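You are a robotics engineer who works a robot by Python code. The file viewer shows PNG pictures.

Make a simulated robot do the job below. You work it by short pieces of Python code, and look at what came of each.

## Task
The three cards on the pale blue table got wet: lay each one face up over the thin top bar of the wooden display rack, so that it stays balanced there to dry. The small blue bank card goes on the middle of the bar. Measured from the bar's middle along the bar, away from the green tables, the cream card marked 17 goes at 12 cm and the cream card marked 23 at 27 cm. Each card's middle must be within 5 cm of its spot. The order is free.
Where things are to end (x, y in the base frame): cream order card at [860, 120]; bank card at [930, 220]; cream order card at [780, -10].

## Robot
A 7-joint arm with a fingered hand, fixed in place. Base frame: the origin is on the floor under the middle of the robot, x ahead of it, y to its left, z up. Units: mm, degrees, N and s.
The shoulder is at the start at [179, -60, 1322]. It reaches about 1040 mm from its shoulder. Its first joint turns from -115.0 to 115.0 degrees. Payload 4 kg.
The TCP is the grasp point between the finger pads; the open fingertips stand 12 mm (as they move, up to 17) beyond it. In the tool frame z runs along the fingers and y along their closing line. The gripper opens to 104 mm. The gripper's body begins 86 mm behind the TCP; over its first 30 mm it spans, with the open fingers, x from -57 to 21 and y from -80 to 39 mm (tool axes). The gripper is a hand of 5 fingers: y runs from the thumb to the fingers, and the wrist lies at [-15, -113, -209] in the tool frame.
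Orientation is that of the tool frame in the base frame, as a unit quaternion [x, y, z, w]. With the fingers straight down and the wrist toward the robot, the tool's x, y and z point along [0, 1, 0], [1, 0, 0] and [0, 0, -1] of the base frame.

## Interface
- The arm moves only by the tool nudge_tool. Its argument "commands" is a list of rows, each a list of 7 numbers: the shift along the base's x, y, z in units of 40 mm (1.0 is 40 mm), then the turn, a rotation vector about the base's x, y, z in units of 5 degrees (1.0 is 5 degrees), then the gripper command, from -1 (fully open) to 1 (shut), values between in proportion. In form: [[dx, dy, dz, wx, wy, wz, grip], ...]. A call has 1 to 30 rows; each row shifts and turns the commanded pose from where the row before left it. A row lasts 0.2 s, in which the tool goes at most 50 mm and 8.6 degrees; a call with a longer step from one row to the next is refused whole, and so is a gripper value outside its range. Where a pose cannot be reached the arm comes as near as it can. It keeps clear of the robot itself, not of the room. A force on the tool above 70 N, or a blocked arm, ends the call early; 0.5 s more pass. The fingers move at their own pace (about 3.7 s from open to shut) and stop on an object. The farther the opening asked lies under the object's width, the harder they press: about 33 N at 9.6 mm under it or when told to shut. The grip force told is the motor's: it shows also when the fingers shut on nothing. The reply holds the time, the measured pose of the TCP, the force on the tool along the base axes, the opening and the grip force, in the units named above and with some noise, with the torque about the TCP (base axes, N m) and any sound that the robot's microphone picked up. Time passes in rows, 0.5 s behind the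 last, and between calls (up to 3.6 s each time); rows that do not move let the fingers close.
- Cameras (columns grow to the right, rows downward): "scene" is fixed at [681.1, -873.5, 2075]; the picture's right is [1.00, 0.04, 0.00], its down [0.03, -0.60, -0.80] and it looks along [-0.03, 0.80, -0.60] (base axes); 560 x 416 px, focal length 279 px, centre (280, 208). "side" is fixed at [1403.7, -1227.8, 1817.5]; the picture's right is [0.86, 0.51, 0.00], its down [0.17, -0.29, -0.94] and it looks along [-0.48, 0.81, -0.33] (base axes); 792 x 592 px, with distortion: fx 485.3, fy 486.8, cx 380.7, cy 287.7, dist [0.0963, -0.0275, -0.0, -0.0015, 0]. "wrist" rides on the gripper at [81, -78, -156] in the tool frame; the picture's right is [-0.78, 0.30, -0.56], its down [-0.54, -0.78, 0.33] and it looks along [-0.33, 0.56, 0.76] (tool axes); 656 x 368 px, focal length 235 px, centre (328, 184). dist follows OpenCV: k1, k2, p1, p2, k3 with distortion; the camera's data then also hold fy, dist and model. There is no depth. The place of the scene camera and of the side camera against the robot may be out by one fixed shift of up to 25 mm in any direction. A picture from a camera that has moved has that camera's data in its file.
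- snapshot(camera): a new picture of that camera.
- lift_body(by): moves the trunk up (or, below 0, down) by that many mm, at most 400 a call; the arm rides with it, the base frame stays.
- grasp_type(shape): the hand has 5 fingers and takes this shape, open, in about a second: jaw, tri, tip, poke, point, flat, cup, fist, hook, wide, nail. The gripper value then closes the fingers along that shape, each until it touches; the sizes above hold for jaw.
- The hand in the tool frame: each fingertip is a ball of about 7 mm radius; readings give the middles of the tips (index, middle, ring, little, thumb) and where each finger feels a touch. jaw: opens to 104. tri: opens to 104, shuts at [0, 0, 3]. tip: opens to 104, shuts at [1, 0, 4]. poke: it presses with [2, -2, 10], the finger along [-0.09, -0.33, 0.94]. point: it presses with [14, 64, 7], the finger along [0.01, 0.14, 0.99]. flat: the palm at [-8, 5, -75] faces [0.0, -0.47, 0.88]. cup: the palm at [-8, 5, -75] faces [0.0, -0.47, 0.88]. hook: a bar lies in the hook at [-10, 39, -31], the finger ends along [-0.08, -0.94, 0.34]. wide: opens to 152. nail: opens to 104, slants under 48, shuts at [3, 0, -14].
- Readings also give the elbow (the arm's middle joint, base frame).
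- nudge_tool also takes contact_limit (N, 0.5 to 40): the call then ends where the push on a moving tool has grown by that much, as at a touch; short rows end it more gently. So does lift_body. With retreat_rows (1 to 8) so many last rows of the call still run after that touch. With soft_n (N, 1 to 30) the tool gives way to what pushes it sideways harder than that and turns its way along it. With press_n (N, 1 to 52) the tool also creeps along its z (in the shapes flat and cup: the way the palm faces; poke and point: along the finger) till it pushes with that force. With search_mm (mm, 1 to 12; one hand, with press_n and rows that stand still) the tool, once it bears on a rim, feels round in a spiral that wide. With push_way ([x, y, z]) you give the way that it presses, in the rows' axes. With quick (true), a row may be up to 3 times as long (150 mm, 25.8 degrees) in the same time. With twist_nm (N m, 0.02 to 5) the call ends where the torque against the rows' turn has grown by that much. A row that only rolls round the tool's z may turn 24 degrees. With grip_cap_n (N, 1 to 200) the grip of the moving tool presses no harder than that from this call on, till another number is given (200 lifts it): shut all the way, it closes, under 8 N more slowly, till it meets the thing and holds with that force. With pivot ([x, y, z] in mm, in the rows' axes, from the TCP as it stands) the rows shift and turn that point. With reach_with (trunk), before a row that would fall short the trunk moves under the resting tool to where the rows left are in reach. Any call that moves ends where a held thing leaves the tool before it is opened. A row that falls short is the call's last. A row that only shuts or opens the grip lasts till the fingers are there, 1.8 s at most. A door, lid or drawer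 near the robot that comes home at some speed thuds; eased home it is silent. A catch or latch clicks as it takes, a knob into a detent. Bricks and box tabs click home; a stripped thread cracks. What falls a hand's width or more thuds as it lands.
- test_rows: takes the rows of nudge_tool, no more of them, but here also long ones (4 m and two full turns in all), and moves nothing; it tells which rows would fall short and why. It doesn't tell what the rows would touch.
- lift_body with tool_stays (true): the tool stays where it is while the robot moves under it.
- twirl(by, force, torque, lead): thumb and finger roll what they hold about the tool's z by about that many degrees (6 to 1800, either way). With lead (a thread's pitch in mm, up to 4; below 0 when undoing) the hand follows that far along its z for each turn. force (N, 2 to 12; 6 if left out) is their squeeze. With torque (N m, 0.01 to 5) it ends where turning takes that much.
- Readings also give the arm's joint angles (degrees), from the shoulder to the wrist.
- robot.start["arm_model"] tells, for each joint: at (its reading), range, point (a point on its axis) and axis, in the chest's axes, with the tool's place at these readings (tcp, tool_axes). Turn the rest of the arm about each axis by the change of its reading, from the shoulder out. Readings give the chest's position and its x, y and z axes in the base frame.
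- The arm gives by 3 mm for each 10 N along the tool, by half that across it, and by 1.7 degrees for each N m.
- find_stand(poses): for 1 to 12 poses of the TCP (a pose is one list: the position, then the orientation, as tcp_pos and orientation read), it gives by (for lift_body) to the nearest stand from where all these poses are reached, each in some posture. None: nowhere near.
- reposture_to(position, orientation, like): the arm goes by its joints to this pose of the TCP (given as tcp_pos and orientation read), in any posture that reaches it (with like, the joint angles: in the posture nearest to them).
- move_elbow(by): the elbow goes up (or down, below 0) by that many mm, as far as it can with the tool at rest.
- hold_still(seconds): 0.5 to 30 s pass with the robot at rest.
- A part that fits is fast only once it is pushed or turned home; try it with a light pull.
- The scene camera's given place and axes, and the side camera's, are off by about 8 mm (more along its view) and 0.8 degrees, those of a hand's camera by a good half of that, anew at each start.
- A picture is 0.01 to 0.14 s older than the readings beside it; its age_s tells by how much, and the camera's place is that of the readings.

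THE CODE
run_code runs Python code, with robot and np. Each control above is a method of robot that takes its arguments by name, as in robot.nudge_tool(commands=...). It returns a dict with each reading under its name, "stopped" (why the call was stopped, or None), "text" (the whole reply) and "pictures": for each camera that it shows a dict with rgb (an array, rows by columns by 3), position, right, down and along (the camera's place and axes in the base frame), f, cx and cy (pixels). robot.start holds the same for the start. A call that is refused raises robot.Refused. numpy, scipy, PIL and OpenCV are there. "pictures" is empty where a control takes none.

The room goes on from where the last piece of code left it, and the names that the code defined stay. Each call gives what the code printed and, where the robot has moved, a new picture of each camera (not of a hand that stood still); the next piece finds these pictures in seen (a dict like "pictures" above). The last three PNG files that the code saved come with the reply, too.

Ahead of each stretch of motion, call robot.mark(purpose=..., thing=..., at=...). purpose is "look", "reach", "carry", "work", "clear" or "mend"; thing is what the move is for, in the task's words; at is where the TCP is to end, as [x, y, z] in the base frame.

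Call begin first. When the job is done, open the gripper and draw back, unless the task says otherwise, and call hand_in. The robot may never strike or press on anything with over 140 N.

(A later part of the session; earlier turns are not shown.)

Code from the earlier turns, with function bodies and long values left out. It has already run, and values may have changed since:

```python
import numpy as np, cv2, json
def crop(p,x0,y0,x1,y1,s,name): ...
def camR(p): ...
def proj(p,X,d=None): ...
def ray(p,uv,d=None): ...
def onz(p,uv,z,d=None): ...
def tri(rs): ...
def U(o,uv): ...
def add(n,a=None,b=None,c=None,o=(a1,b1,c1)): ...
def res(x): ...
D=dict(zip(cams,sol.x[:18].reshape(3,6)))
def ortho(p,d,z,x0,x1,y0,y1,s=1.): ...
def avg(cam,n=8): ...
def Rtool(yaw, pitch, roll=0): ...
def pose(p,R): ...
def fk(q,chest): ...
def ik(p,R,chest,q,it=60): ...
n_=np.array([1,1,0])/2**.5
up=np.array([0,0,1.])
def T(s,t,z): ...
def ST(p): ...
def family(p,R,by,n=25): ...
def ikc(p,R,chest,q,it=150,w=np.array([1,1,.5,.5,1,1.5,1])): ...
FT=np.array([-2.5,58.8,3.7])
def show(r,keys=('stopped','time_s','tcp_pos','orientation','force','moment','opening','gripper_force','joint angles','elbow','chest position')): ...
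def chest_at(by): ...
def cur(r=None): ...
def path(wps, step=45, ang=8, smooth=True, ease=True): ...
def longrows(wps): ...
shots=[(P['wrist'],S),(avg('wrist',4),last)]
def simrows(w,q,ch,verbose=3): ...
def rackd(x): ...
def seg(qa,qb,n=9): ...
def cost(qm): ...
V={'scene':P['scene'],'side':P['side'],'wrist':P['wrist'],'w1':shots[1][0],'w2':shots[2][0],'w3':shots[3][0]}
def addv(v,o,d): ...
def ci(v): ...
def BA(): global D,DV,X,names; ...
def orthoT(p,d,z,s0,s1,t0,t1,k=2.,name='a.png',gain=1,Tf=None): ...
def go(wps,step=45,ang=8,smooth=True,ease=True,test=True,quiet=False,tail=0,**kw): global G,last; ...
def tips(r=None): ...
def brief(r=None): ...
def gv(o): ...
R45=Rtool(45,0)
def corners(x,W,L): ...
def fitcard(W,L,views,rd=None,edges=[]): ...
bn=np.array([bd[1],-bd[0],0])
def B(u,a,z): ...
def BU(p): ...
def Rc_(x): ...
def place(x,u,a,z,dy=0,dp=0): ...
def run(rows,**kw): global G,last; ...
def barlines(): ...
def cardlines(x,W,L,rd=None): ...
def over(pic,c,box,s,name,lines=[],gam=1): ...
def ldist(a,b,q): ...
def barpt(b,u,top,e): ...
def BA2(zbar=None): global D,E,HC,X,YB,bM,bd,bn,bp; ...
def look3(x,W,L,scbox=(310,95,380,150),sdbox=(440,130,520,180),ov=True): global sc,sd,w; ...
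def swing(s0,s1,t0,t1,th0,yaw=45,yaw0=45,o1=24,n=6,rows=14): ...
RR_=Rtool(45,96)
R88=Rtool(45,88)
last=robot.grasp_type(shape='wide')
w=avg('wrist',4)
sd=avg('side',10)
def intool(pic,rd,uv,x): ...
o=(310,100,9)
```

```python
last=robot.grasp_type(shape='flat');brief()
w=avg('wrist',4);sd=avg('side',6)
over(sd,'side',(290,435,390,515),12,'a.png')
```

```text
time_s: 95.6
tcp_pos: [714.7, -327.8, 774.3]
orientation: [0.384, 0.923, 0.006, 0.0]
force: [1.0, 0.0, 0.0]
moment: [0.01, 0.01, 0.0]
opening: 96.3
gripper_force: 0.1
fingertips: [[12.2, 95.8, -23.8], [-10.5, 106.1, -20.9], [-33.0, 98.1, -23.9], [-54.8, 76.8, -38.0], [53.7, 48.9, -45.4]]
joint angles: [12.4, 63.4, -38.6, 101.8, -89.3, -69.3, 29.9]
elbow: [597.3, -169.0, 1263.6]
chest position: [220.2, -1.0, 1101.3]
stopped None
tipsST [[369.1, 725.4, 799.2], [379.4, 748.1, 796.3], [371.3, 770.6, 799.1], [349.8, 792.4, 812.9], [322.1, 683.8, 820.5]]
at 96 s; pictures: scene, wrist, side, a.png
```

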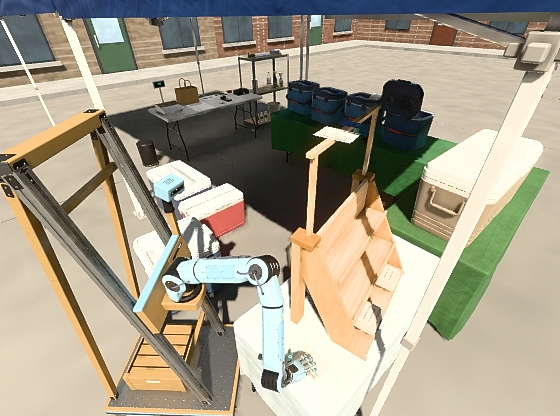

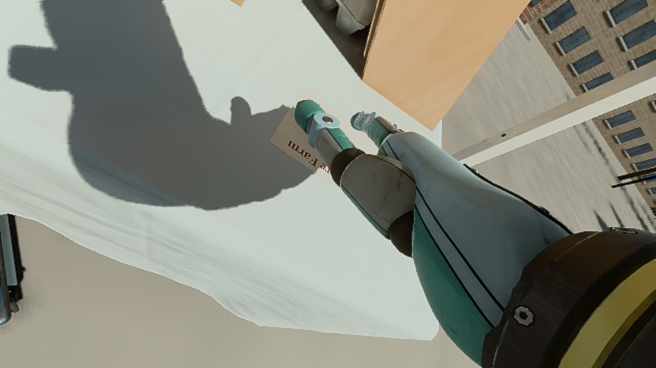

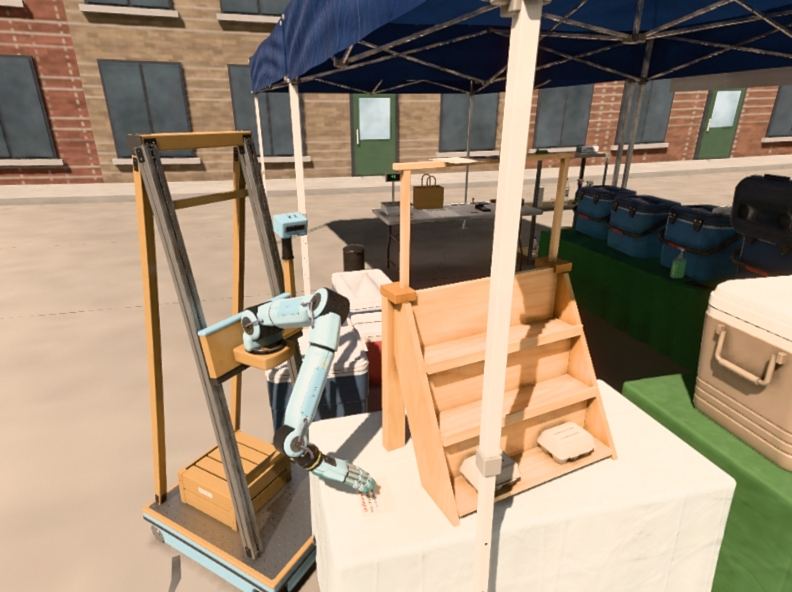

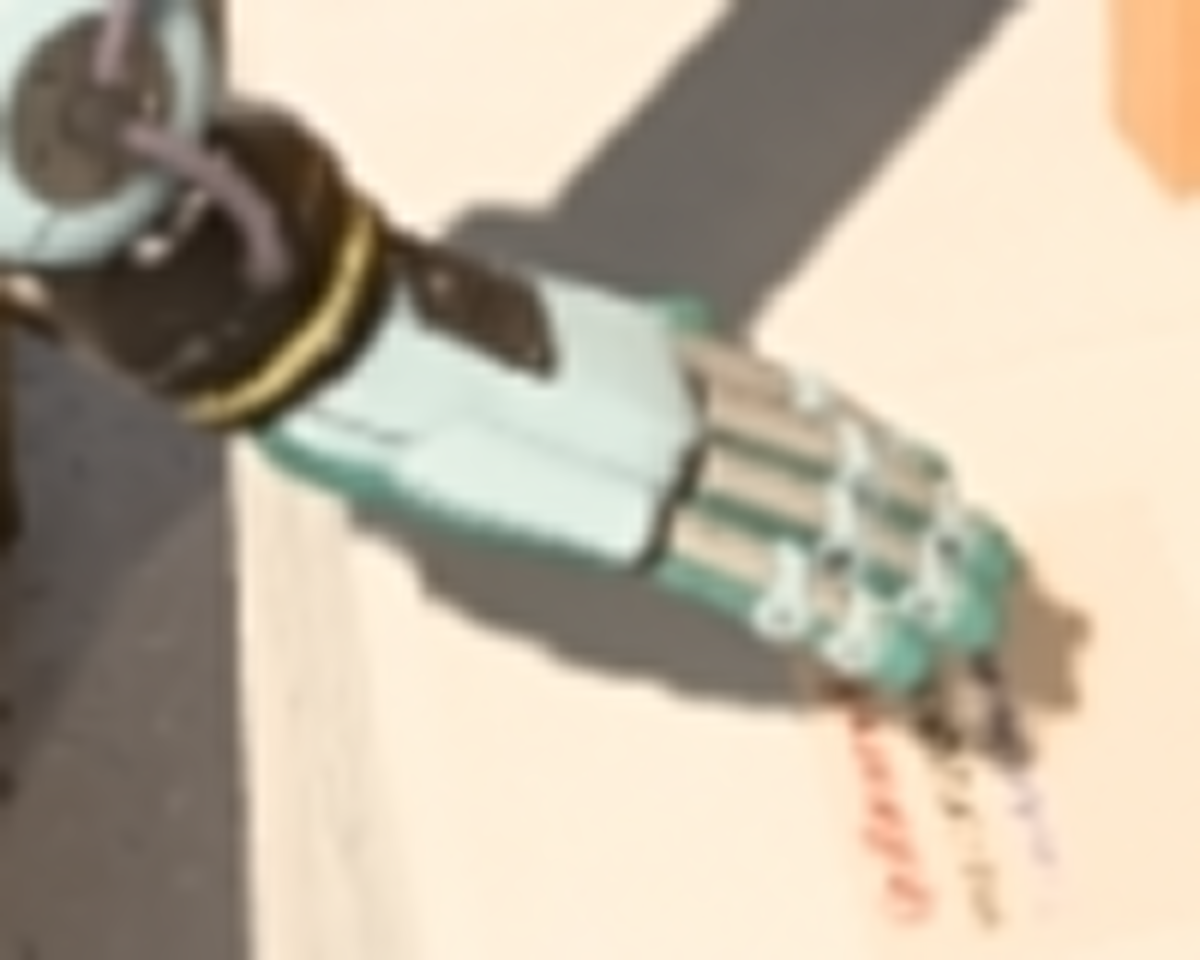

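```python
RF=Rtool(45,77);FM=np.array([-10.5,106.1,-20.9])
robot.mark(purpose='reach',thing='cream card marked 23',at=list(map(float,T(406,740,747)-RF@FM)))
go([(T(400,741,775)-Rtool(45,80)@FM,Rtool(45,80),-1,2),(T(406,740,756)-RF@FM,RF,-1,1.5)],quiet=True)
go([(T(406,740,745)-RF@FM,RF,-1)],step=3,ease=False,contact_limit=4)
p,R=cur()
if 'touch' in last:
    robot.mark(purpose='work',thing='cream card marked 23',at=list(map(float,p-128*n_)))
    go([(p-128*n_,R,-1)],step=8,press_n=5,push_way=[0,0,-1])
w=avg('wrist',3);orthoT(w,D['wrist'],740.4,170,420,620,860,3.5,'a.png')
sd=avg('side',3);orthoT(sd,D['side'],740.4,170,420,620,860,3.5,'b.png',gain=2)
```

```text
4 rows
time_s: 98.2
tcp_pos: [734.9, -298.5, 701.2]
orientation: [0.381, 0.918, 0.105, 0.046]
force: [-0.3, 0.5, 1.5]
moment: [0.06, -0.07, -0.01]
opening: 96.3
gripper_force: 0.1
fingertips: [[11.7, 96.4, -25.7], [-9.9, 107.9, -21.4], [-32.8, 96.4, -24.5], [-54.2, 75.2, -36.6], [40.7, 56.1, -46.6]]
touch: [-, [-9.8, 105.6, -15.3], -, -, -]
joint angles: [19.1, 72.2, -29.4, 97.3, -80.3, -74.6, 20.5]
elbow: [605.4, -214.6, 1197.1]
joints allow a turn about the tool's z of: [300.0, -260.0]
chest position: [220.1, -1.0, 1101.3]
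stopped None
tipsST [[396.6, 719.0, 748.1], [408.8, 740.6, 746.6], [396.8, 763.5, 747.1], [373.4, 784.8, 754.2], [352.7, 689.9, 759.2]]
16 rows
time_s: 102.1
tcp_pos: [645.2, -388.8, 700.4]
orientation: [0.381, 0.917, 0.112, 0.048]
force: [1.9, -0.3, 6.0]
moment: [0.27, -0.39, 0.04]
opening: 0.0
gripper_force: 0.1
fingertips: [[11.6, 96.6, -25.0], [-11.3, 106.4, -20.5], [-32.8, 96.4, -24.5], [-54.2, 75.2, -36.6], [40.7, 56.1, -46.6]]
touch: [-, [-11.1, 104.9, -15.3], -, -, -]
joint angles: [29.9, 74.8, -33.5, 95.7, -87.3, -82.3, 15.0]
elbow: [571.0, -287.9, 1180.5]
joints allow a turn about the tool's z of: [310.0, -250.0]
chest position: [220.0, -1.1, 1101.3]
stopped None
tipsST [[269.0, 719.6, 748.0], [279.6, 742.6, 746.0], [268.8, 764.0, 747.6], [245.3, 785.4, 754.2], [224.6, 690.4, 759.1]]
at 102 s; pictures: scene, wrist, side, a.png, b.png
```

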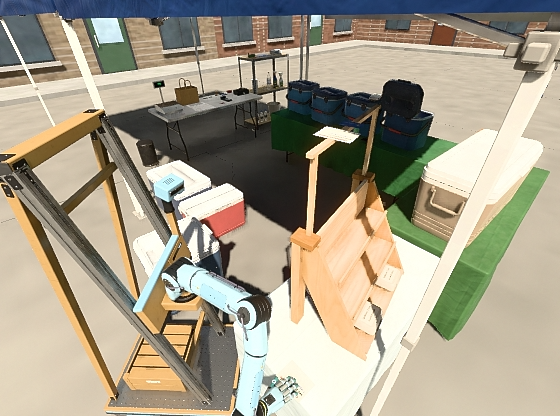

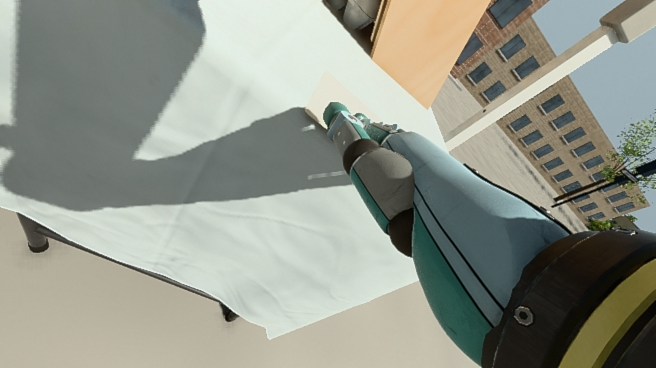

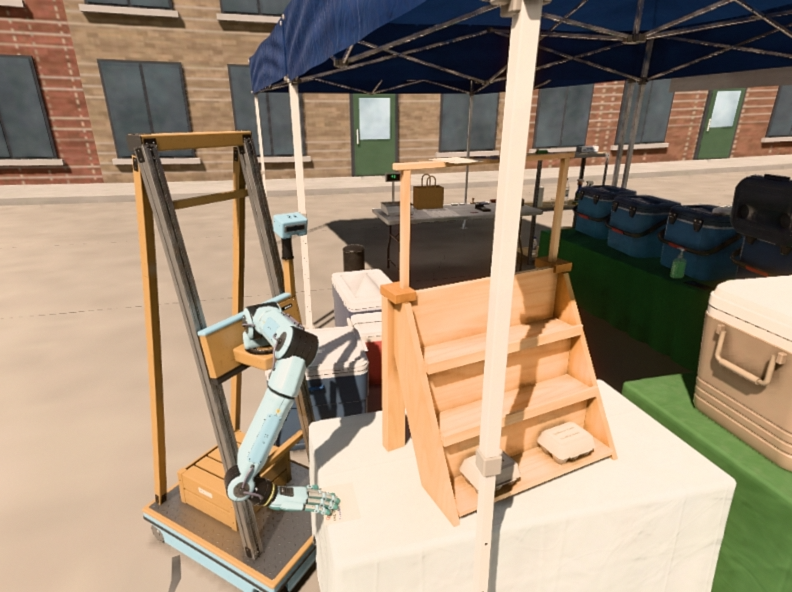

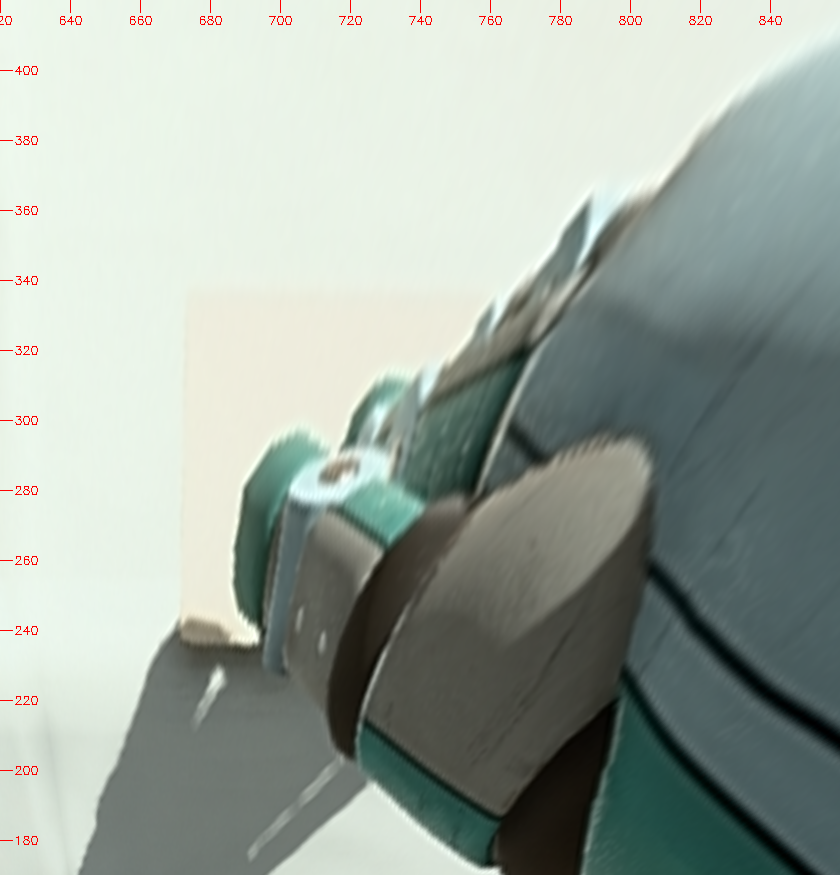

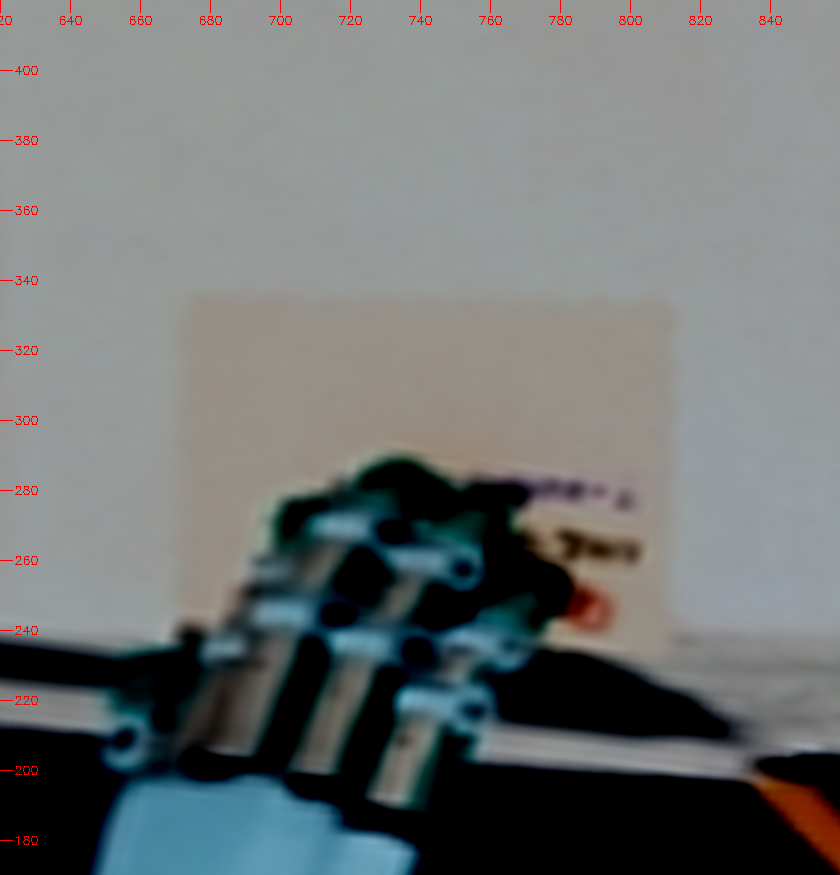

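```python
p,R=cur()
robot.mark(purpose='work',thing='cream card marked 23',at=list(map(float,p-22*n_)))
go([(p-22*n_,R,-1)],step=3,ease=False,press_n=6,push_way=[0,0,-1])
w=avg('wrist',3);orthoT(w,D['wrist'],740.4,170,420,620,860,3.5,'a.png')
sd=avg('side',3);orthoT(sd,D['side'],740.4,170,420,620,860,3.5,'b.png',gain=2)
```

```text
8 rows
time_s: 104.1
tcp_pos: [629.2, -402.4, 699.5]
orientation: [0.38, 0.917, 0.113, 0.049]
force: [2.7, 1.7, 6.3]
moment: [0.25, -0.39, 0.04]
opening: 0.0
gripper_force: 0.0
fingertips: [[12.0, 97.7, -25.2], [-10.6, 106.5, -20.5], [-32.0, 99.9, -25.9], [-54.2, 75.2, -36.6], [40.7, 56.1, -46.6]]
touch: [-, [-11.4, 106.2, -15.1], -, -, -]
joint angles: [31.8, 75.4, -34.2, 94.9, -88.5, -83.4, 14.4]
elbow: [565.6, -299.9, 1175.1]
joints allow a turn about the tool's z of: [310.0, -240.0]
chest position: [220.0, -1.1, 1101.3]
stopped None
tipsST [[249.0, 717.3, 747.8], [258.6, 739.9, 745.4], [250.9, 761.3, 749.2], [224.3, 783.5, 753.6], [203.4, 688.6, 758.2]]
at 104 s; pictures: scene, wrist, side, a.png, b.png
```

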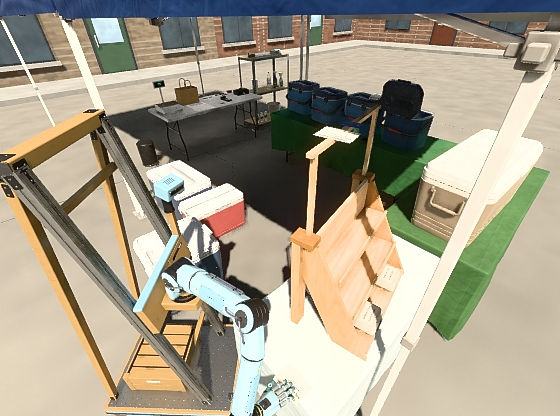

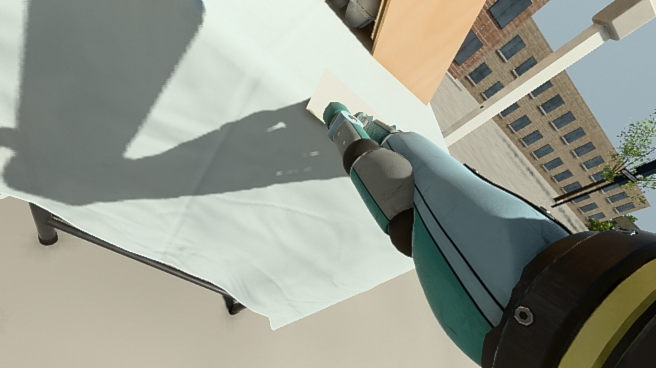

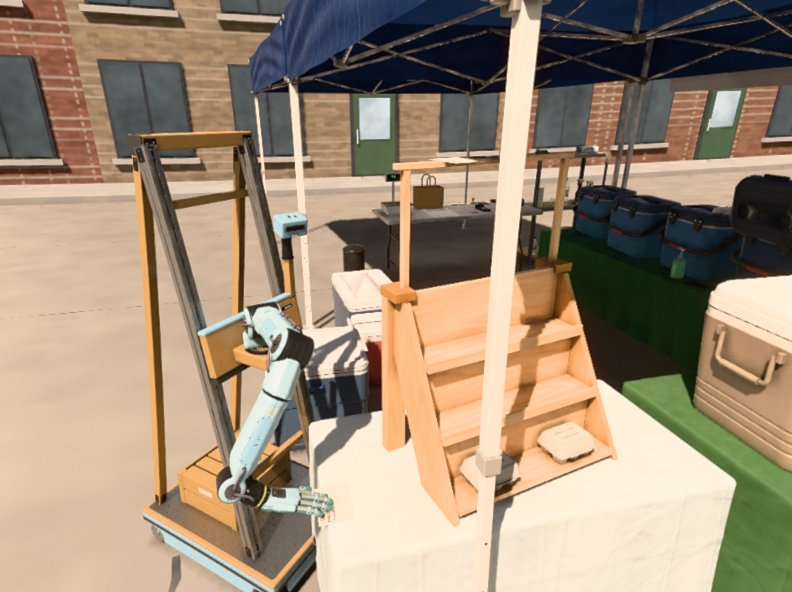

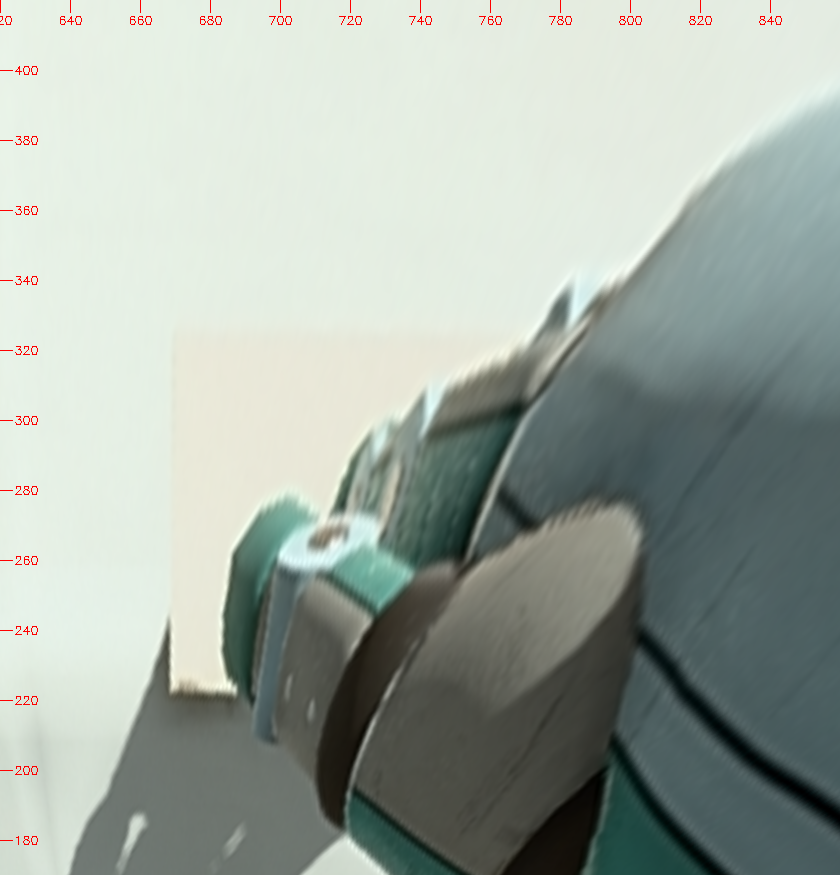

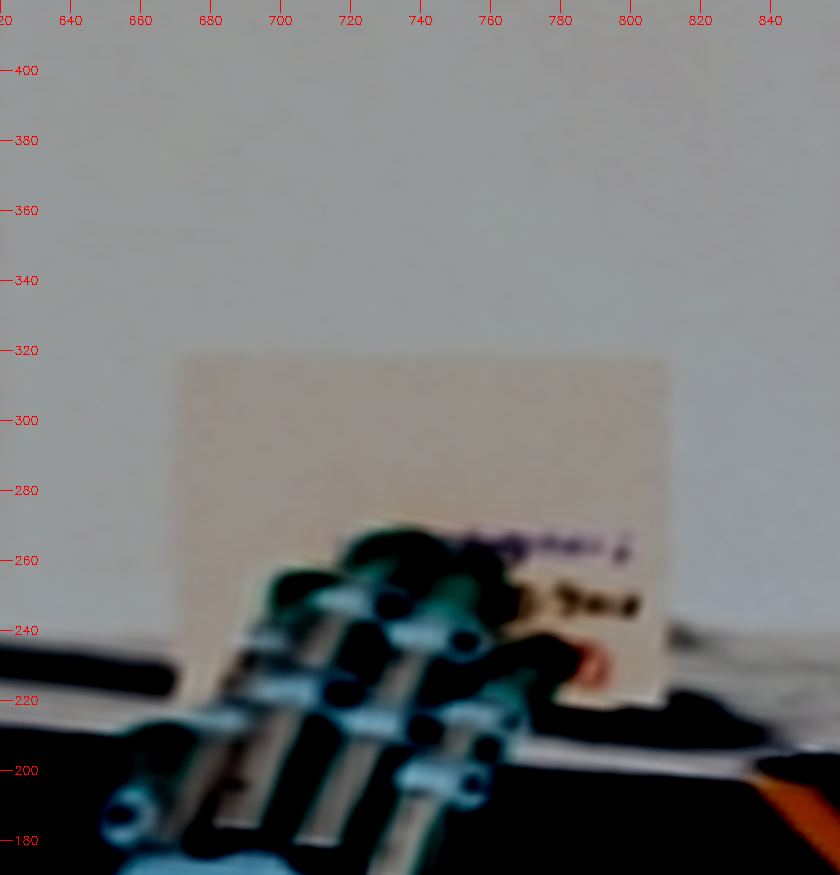

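```python
p,R=cur();R40=Rtool(45,40)
robot.mark(purpose='reach',thing='cream card marked 23',at=list(map(float,T(230,740,742.5))))
w1=[(p+14*up,R,-1,1.2),(T(175,740,738),R40,-1)]
w2=[(T(196,740,741),Rtool(45,18),gv(68),6),(T(216,740,742.5),Rtool(45,3),gv(38),5),(T(230,740,742.5),R45,gv(24),3)]
t=robot.test_rows(commands=longrows([(p,R,-1)]+w1+w2))['text'];print(t)
if t.startswith('every'):
    go(w1,quiet=True);last=robot.grasp_type(shape='jaw');G=-1;brief()
    go(w2)
    w=avg('wrist',3);crop(w,200,130,420,300,5,'a.png')
    sd=avg('side',3);orthoT(sd,D['side'],740.4,170,420,620,860,3.5,'b.png',gain=2)
```

```text
every row is in reach
fingertips at the last pose, as now bent (base frame): [[660.0, -370.0, 838.0], [680.0, -383.0, 848.0], [692.0, -403.0, 841.0], [698.0, -425.0, 816.0], [624.0, -366.0, 797.0]]
time_s: 106.9
tcp_pos: [647.7, -400.4, 734.8]
orientation: [0.346, 0.841, 0.385, 0.155]
force: [-0.6, -0.8, -0.2]
moment: [-0.04, -0.01, 0.02]
opening: 97.1
gripper_force: 0.1
fingertips: [[5.9, 58.9, 3.1], [-11.1, 60.3, 4.0], [-28.6, 65.9, -2.4], [-44.0, 59.3, -20.6], [7.9, -52.6, 3.8]]
joint angles: [51.6, 82.0, -15.3, 80.6, -95.5, -103.3, 15.7]
elbow: [476.5, -399.9, 1124.1]
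chest position: [221.3, -0.9, 1101.2]
stopped None
tipsST [[215.8, 735.2, 777.3], [217.5, 752.1, 777.7], [216.4, 769.7, 786.0], [198.5, 785.3, 792.8], [143.2, 733.2, 692.6]]
14 rows
time_s: 110.5
tcp_pos: [684.1, -362.3, 742.8]
orientation: [0.272, 0.653, 0.652, 0.271]
force: [-2.4, -2.0, -1.0]
moment: [-0.07, 0.04, 0.02]
opening: 24.9
gripper_force: 0.0
fingertips: [[6.3, 17.9, 4.2], [-10.8, 19.4, 4.3], [-26.7, 20.5, 0.0], [-42.1, 20.3, -11.6], [0.3, -20.2, 3.5]]
touch: [-, -, -, -, [3.7, -24.4, 11.8]]
joint angles: [74.4, 107.7, 33.5, 59.8, -120.2, -105.8, 28.5]
elbow: [342.7, -436.1, 941.1]
joints allow a turn about the tool's z of: [160.0, -210.0]
chest position: [219.6, -1.1, 1101.2]
stopped None
tipsST [[231.8, 733.6, 760.7], [231.8, 750.7, 762.2], [227.5, 766.6, 763.3], [215.8, 782.0, 763.1], [231.0, 739.6, 722.6]]
at 110 s; pictures: scene, wrist, side, a.png, b.png
```

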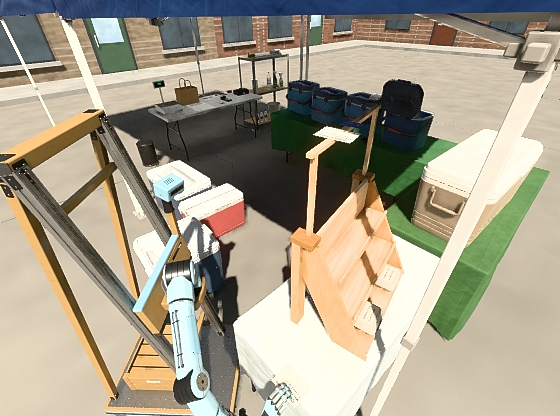

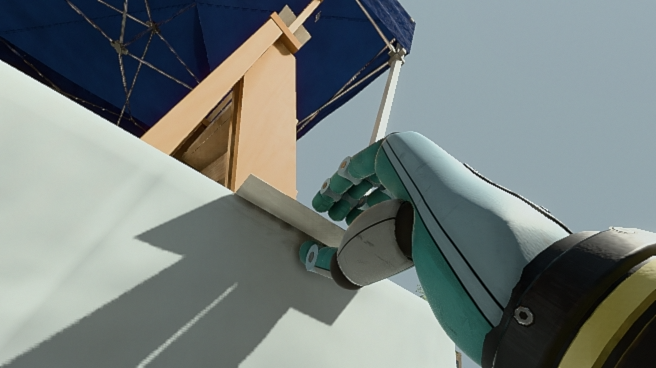

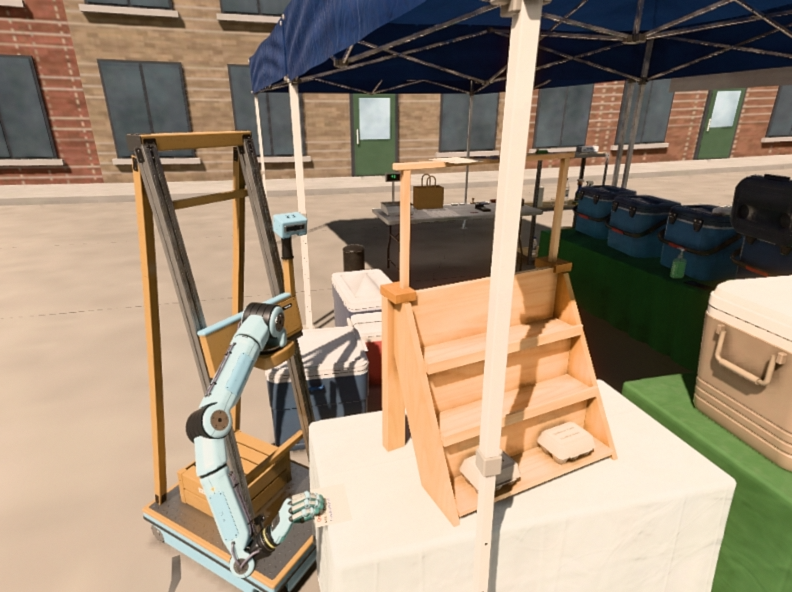

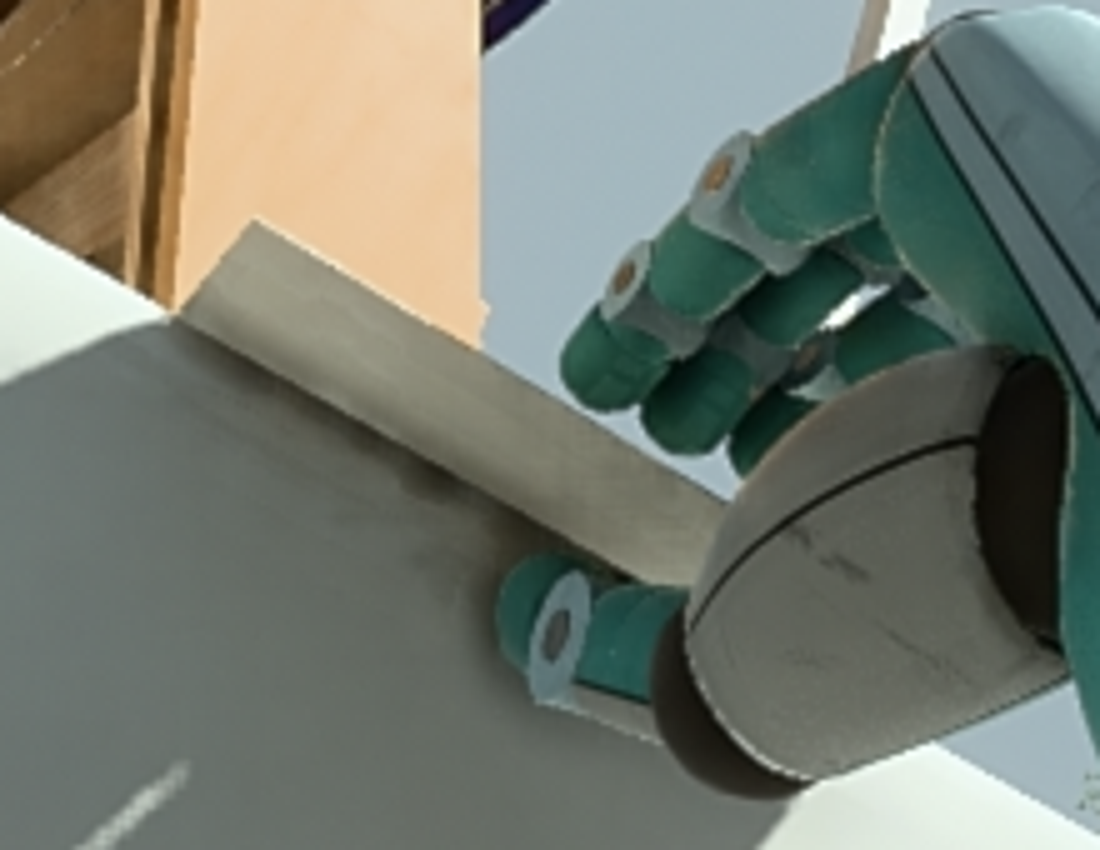

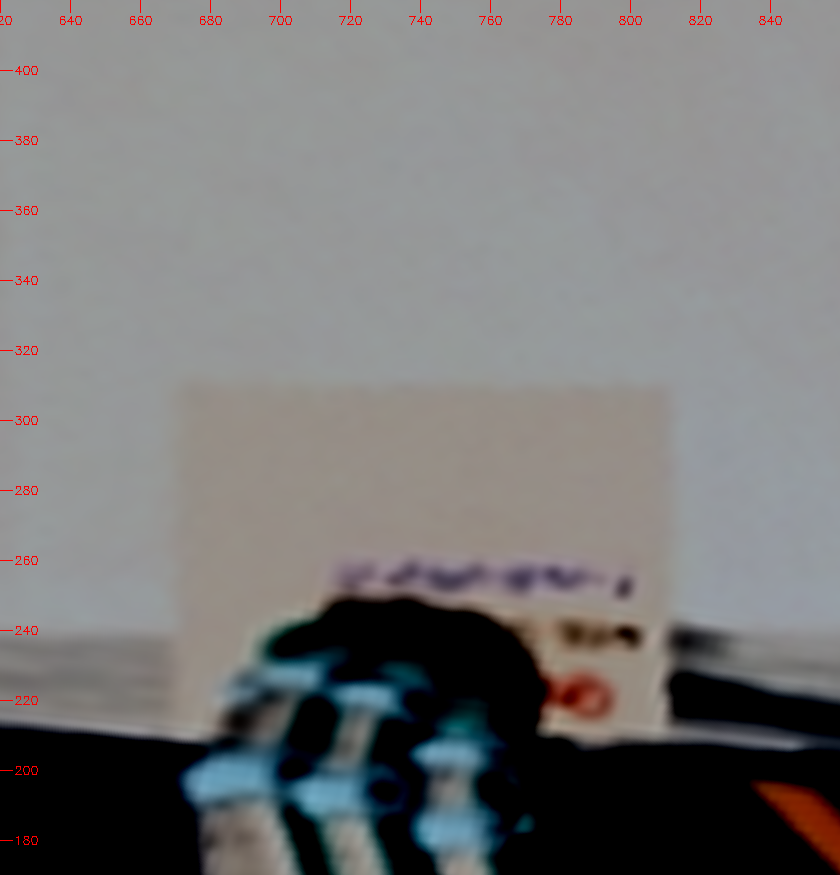

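```python
robot.mark(purpose='reach',thing='cream card marked 23',at=list(map(float,T(225,740,742.5))))
last=robot.nudge_tool(commands=[list(-5*n_/40)+[0,0,0,G]]+[[0]*6+[1]]*2,grip_cap_n=8);G=1;brief()
cr=np.array([0,-2,35,2,0,7.])
if last['gripper_force']>5 and 'touch' in last:
    robot.mark(purpose='carry',thing='cream card marked 23',at=list(map(float,place(cr,0,266,1675)[0])))
    p,R=cur();go([(p+35*up,R,1)],step=12)
w=avg('wrist',3);crop(w,190,130,420,300,5,'a.png')
sd=avg('side',3);crop(sd,280,460,380,540,10,'b.png')
```

```text
time_s: 112.8
tcp_pos: [681.5, -364.1, 743.9]
orientation: [0.271, 0.653, 0.652, 0.272]
force: [0.6, -0.6, 1.3]
mean force: [-0.14, -0.27, 0.57]
moment: [-0.04, -0.07, -0.02]
opening: 0.2
gripper_force: 7.8
fingertips: [[5.8, 3.3, 4.4], [-11.7, 2.6, 2.3], [-28.0, 1.2, 0.5], [-43.0, 1.8, -12.5], [0.4, -9.6, 2.4]]
touch: [[6.4, -2.3, 4.0], [-10.9, -3.4, 3.8], [-28.1, -2.7, 0.6], -, [0.0, -2.4, 1.8]]
joint angles: [74.5, 107.7, 33.4, 59.5, -120.1, -106.2, 28.7]
elbow: [347.5, -433.6, 944.7]
joints allow a turn about the tool's z of: [160.0, -210.0]
chest position: [219.6, -0.9, 1101.2]
stopped None
tipsST [[228.9, 733.6, 747.2], [226.7, 751.1, 746.5], [224.8, 767.4, 745.2], [211.8, 782.3, 745.8], [226.8, 739.0, 734.3]]
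3 rows
time_s: 114.0
tcp_pos: [680.5, -364.8, 777.9]
orientation: [0.272, 0.653, 0.652, 0.271]
force: [-0.3, 1.1, 0.4]
moment: [0.0, -0.01, 0.02]
opening: 0.2
gripper_force: 8.4
fingertips: [[5.8, 3.3, 4.4], [-11.7, 2.6, 2.3], [-28.0, -0.1, -0.3], [-43.0, 1.8, -12.5], [0.5, -8.3, 1.7]]
touch: [[6.5, -1.6, 3.5], [-10.3, -4.3, 3.0], [-27.0, -6.3, 0.0], -, [-0.2, -3.7, 3.8]]
joint angles: [76.0, 102.6, 33.0, 66.8, -119.2, -104.3, 27.1]
elbow: [340.2, -448.5, 976.0]
joints allow a turn about the tool's z of: [160.0, -220.0]
chest position: [219.7, -1.0, 1101.2]
stopped None
tipsST [[227.7, 733.4, 781.2], [225.5, 750.8, 780.5], [222.8, 767.1, 777.8], [210.6, 782.1, 779.7], [224.9, 738.6, 769.6]]
at 114 s; pictures: scene, wrist, side, a.png, b.png
```

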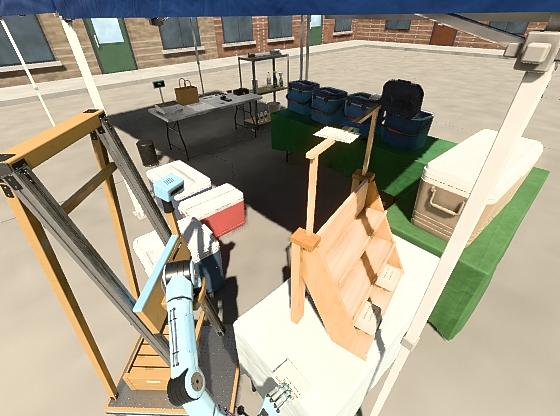

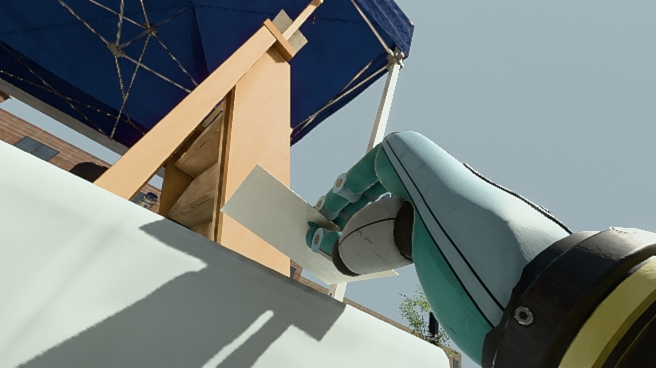

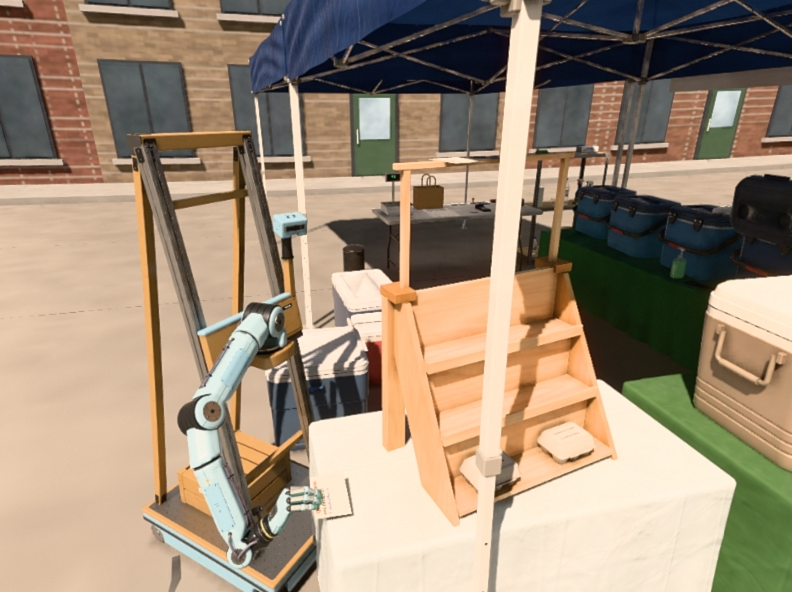

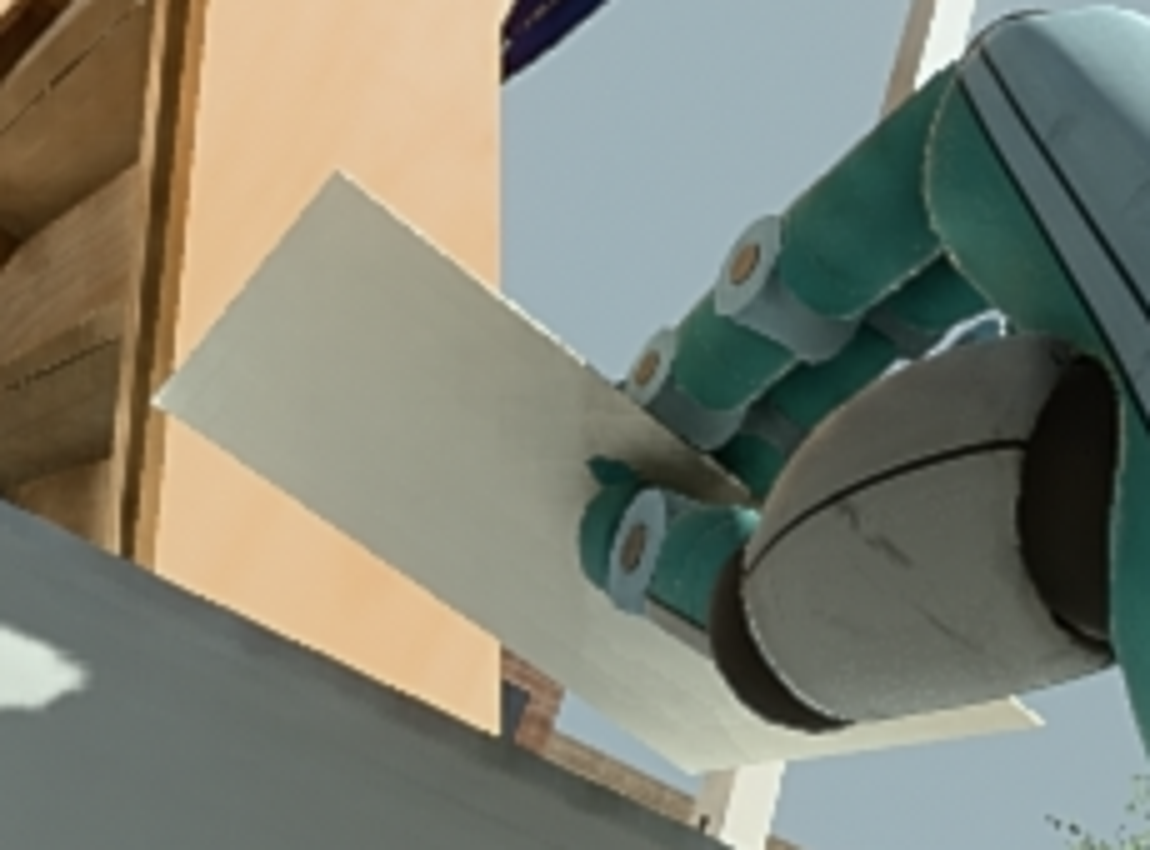

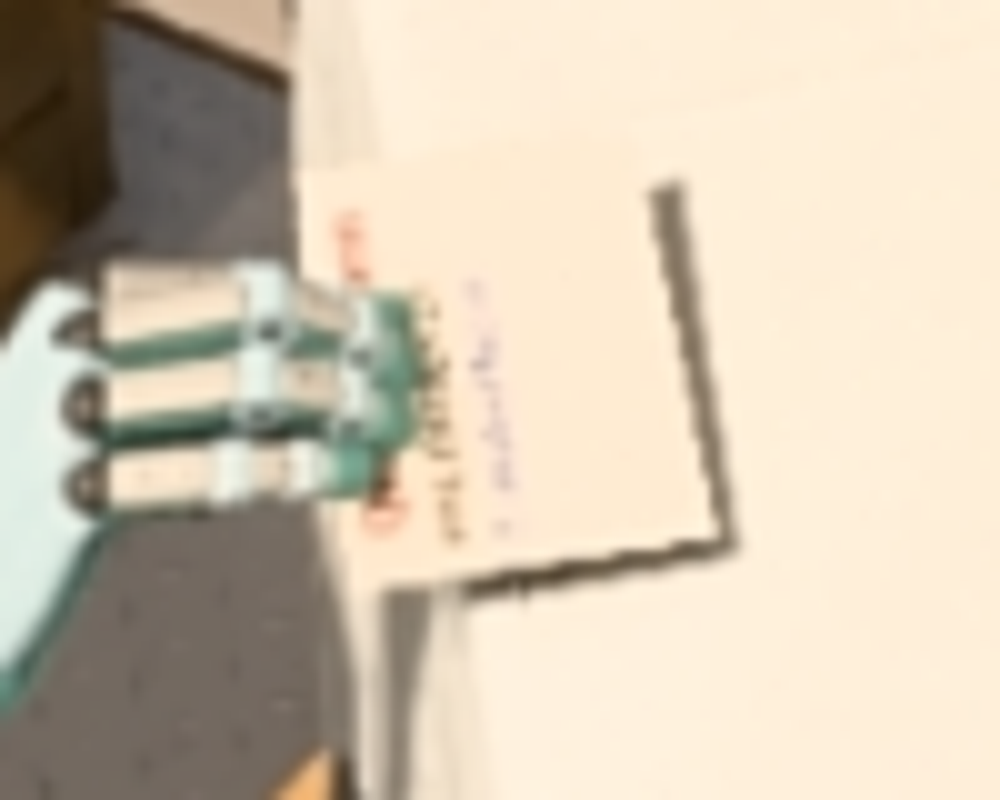

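```python
cr=fitcard(140,100,[(w,'wrist',(190,130,5),dict(nl=(339,169),fl=(152,403),fr=(692,775),nr=(1047,724)),.5),(sd,'side',(280,460,10),dict(fr=(718,535)),1)])
p,R=cur()
wc=[(np.array([660,-410,1110.]),Rtool(27,0),1),(np.array([655,-420,1450.]),Rtool(0,0),1),(np.array([695,-260,1708.]),Rtool(-23,-1,-3),1),(B(-45,370,1728),Rtool(-31,-2,-6),1),place(cr,-1,269,1697)+(1,4)]
pp,RR=place(cr,0,266,1675)
t=robot.test_rows(commands=longrows([(p,R,1)]+wc+[(pp,RR,1)]))['text'];print(t)
t2=robot.test_rows(commands=longrows([(p,R,1)]+wc+[(pp,RR,1),(pp-40*bn,RR,1),(pp-120*bn,RR,1)]))['text'];print(t2)
if t.startswith('every') and t2.startswith('every'):
    rows=path([(p,R,1)]+wc);print(len(rows))
    if run(rows[:30]) and (len(rows)<=30 or run(rows[30:])):
        w=avg('wrist',4);sd=avg('side',6);sc=avg('scene',8)
        over(w,'wrist',(190,130,420,320),5,'a.png',[],.8);over(sc,'scene',(280,115,360,180),14,'b.png',[],.8);over(sd,'side',(365,135,465,185),12,'c.png',[],.8)
```

```text
card in tool [-3.8 -3.6 34.5  3.9 -0.2  7.2] res [-0.2 -0.  -0.2  0.2 -0.2 -0.3  0.3  0.4 -0.4  0.6 -1. ]
every row is in reach
fingertips at the last pose, as now bent (base frame): [[762.0, 12.0, 1679.0], [752.0, -2.0, 1681.0], [740.0, -15.0, 1680.0], [722.0, -20.0, 1683.0], [757.0, 6.0, 1669.0]]
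every row is in reach
fingertips at the last pose, as now bent (base frame): [[662.0, 78.0, 1679.0], [652.0, 64.0, 1681.0], [640.0, 51.0, 1680.0], [622.0, 46.0, 1683.0], [657.0, 72.0, 1669.0]]
34
time_s: 120.9
tcp_pos: [692.7, -54.0, 1727.5]
orientation: [0.584, 0.37, 0.316, 0.65]
force: [-0.7, 0.2, 0.0]
moment: [0.03, -0.04, 0.01]
opening: 0.2
gripper_force: 8.2
fingertips: [[6.1, 4.0, 4.6], [-9.3, 1.7, 2.3], [-28.3, -1.5, 0.5], [-43.0, 1.8, -12.5], [1.3, -7.7, 2.3]]
touch: [[7.2, -1.0, 3.9], [-8.8, -3.3, 2.2], [-27.4, -5.8, -0.8], -, [-0.1, -3.3, 3.4]]
joint angles: [9.8, -16.3, 19.1, 97.8, 45.1, -45.1, -63.3]
elbow: [140.5, -32.1, 1520.4]
joints allow a turn about the tool's z of: [180.0, -10.0]
chest position: [220.6, 0.6, 1101.1]
stopped None
tipsST [[459.0, 530.8, 1731.0], [443.3, 532.2, 1730.3], [424.2, 534.9, 1729.2], [407.3, 525.3, 1733.5], [452.7, 530.5, 1719.8]]
time_s: 122.2
tcp_pos: [755.2, 5.2, 1698.1]
orientation: [0.579, 0.364, 0.307, 0.662]
force: [-0.5, -0.1, -0.4]
moment: [-0.02, -0.02, -0.01]
opening: 0.2
gripper_force: 8.2
fingertips: [[6.1, 4.0, 4.6], [-9.3, 1.7, 2.3], [-26.5, -0.6, -0.2], [-43.0, 1.8, -12.5], [1.3, -7.7, 2.3]]
touch: [[6.0, -1.1, 3.9], [-9.4, -3.6, 2.5], [-25.4, -6.1, -1.3], -, [0.1, -3.1, 2.3]]
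joint angles: [8.0, -5.5, 28.3, 93.7, 43.9, -58.1, -69.8]
elbow: [213.1, -36.9, 1526.3]
joints allow a turn about the tool's z of: [130.0, -140.0]
chest position: [220.7, 0.6, 1101.1]
stopped None
tipsST [[545.0, 533.2, 1701.6], [529.3, 534.3, 1701.1], [511.8, 535.5, 1700.8], [493.5, 526.5, 1704.5], [538.6, 533.0, 1690.5]]
at 122 s; pictures: scene, wrist, side, a.png, b.png, c.png
```

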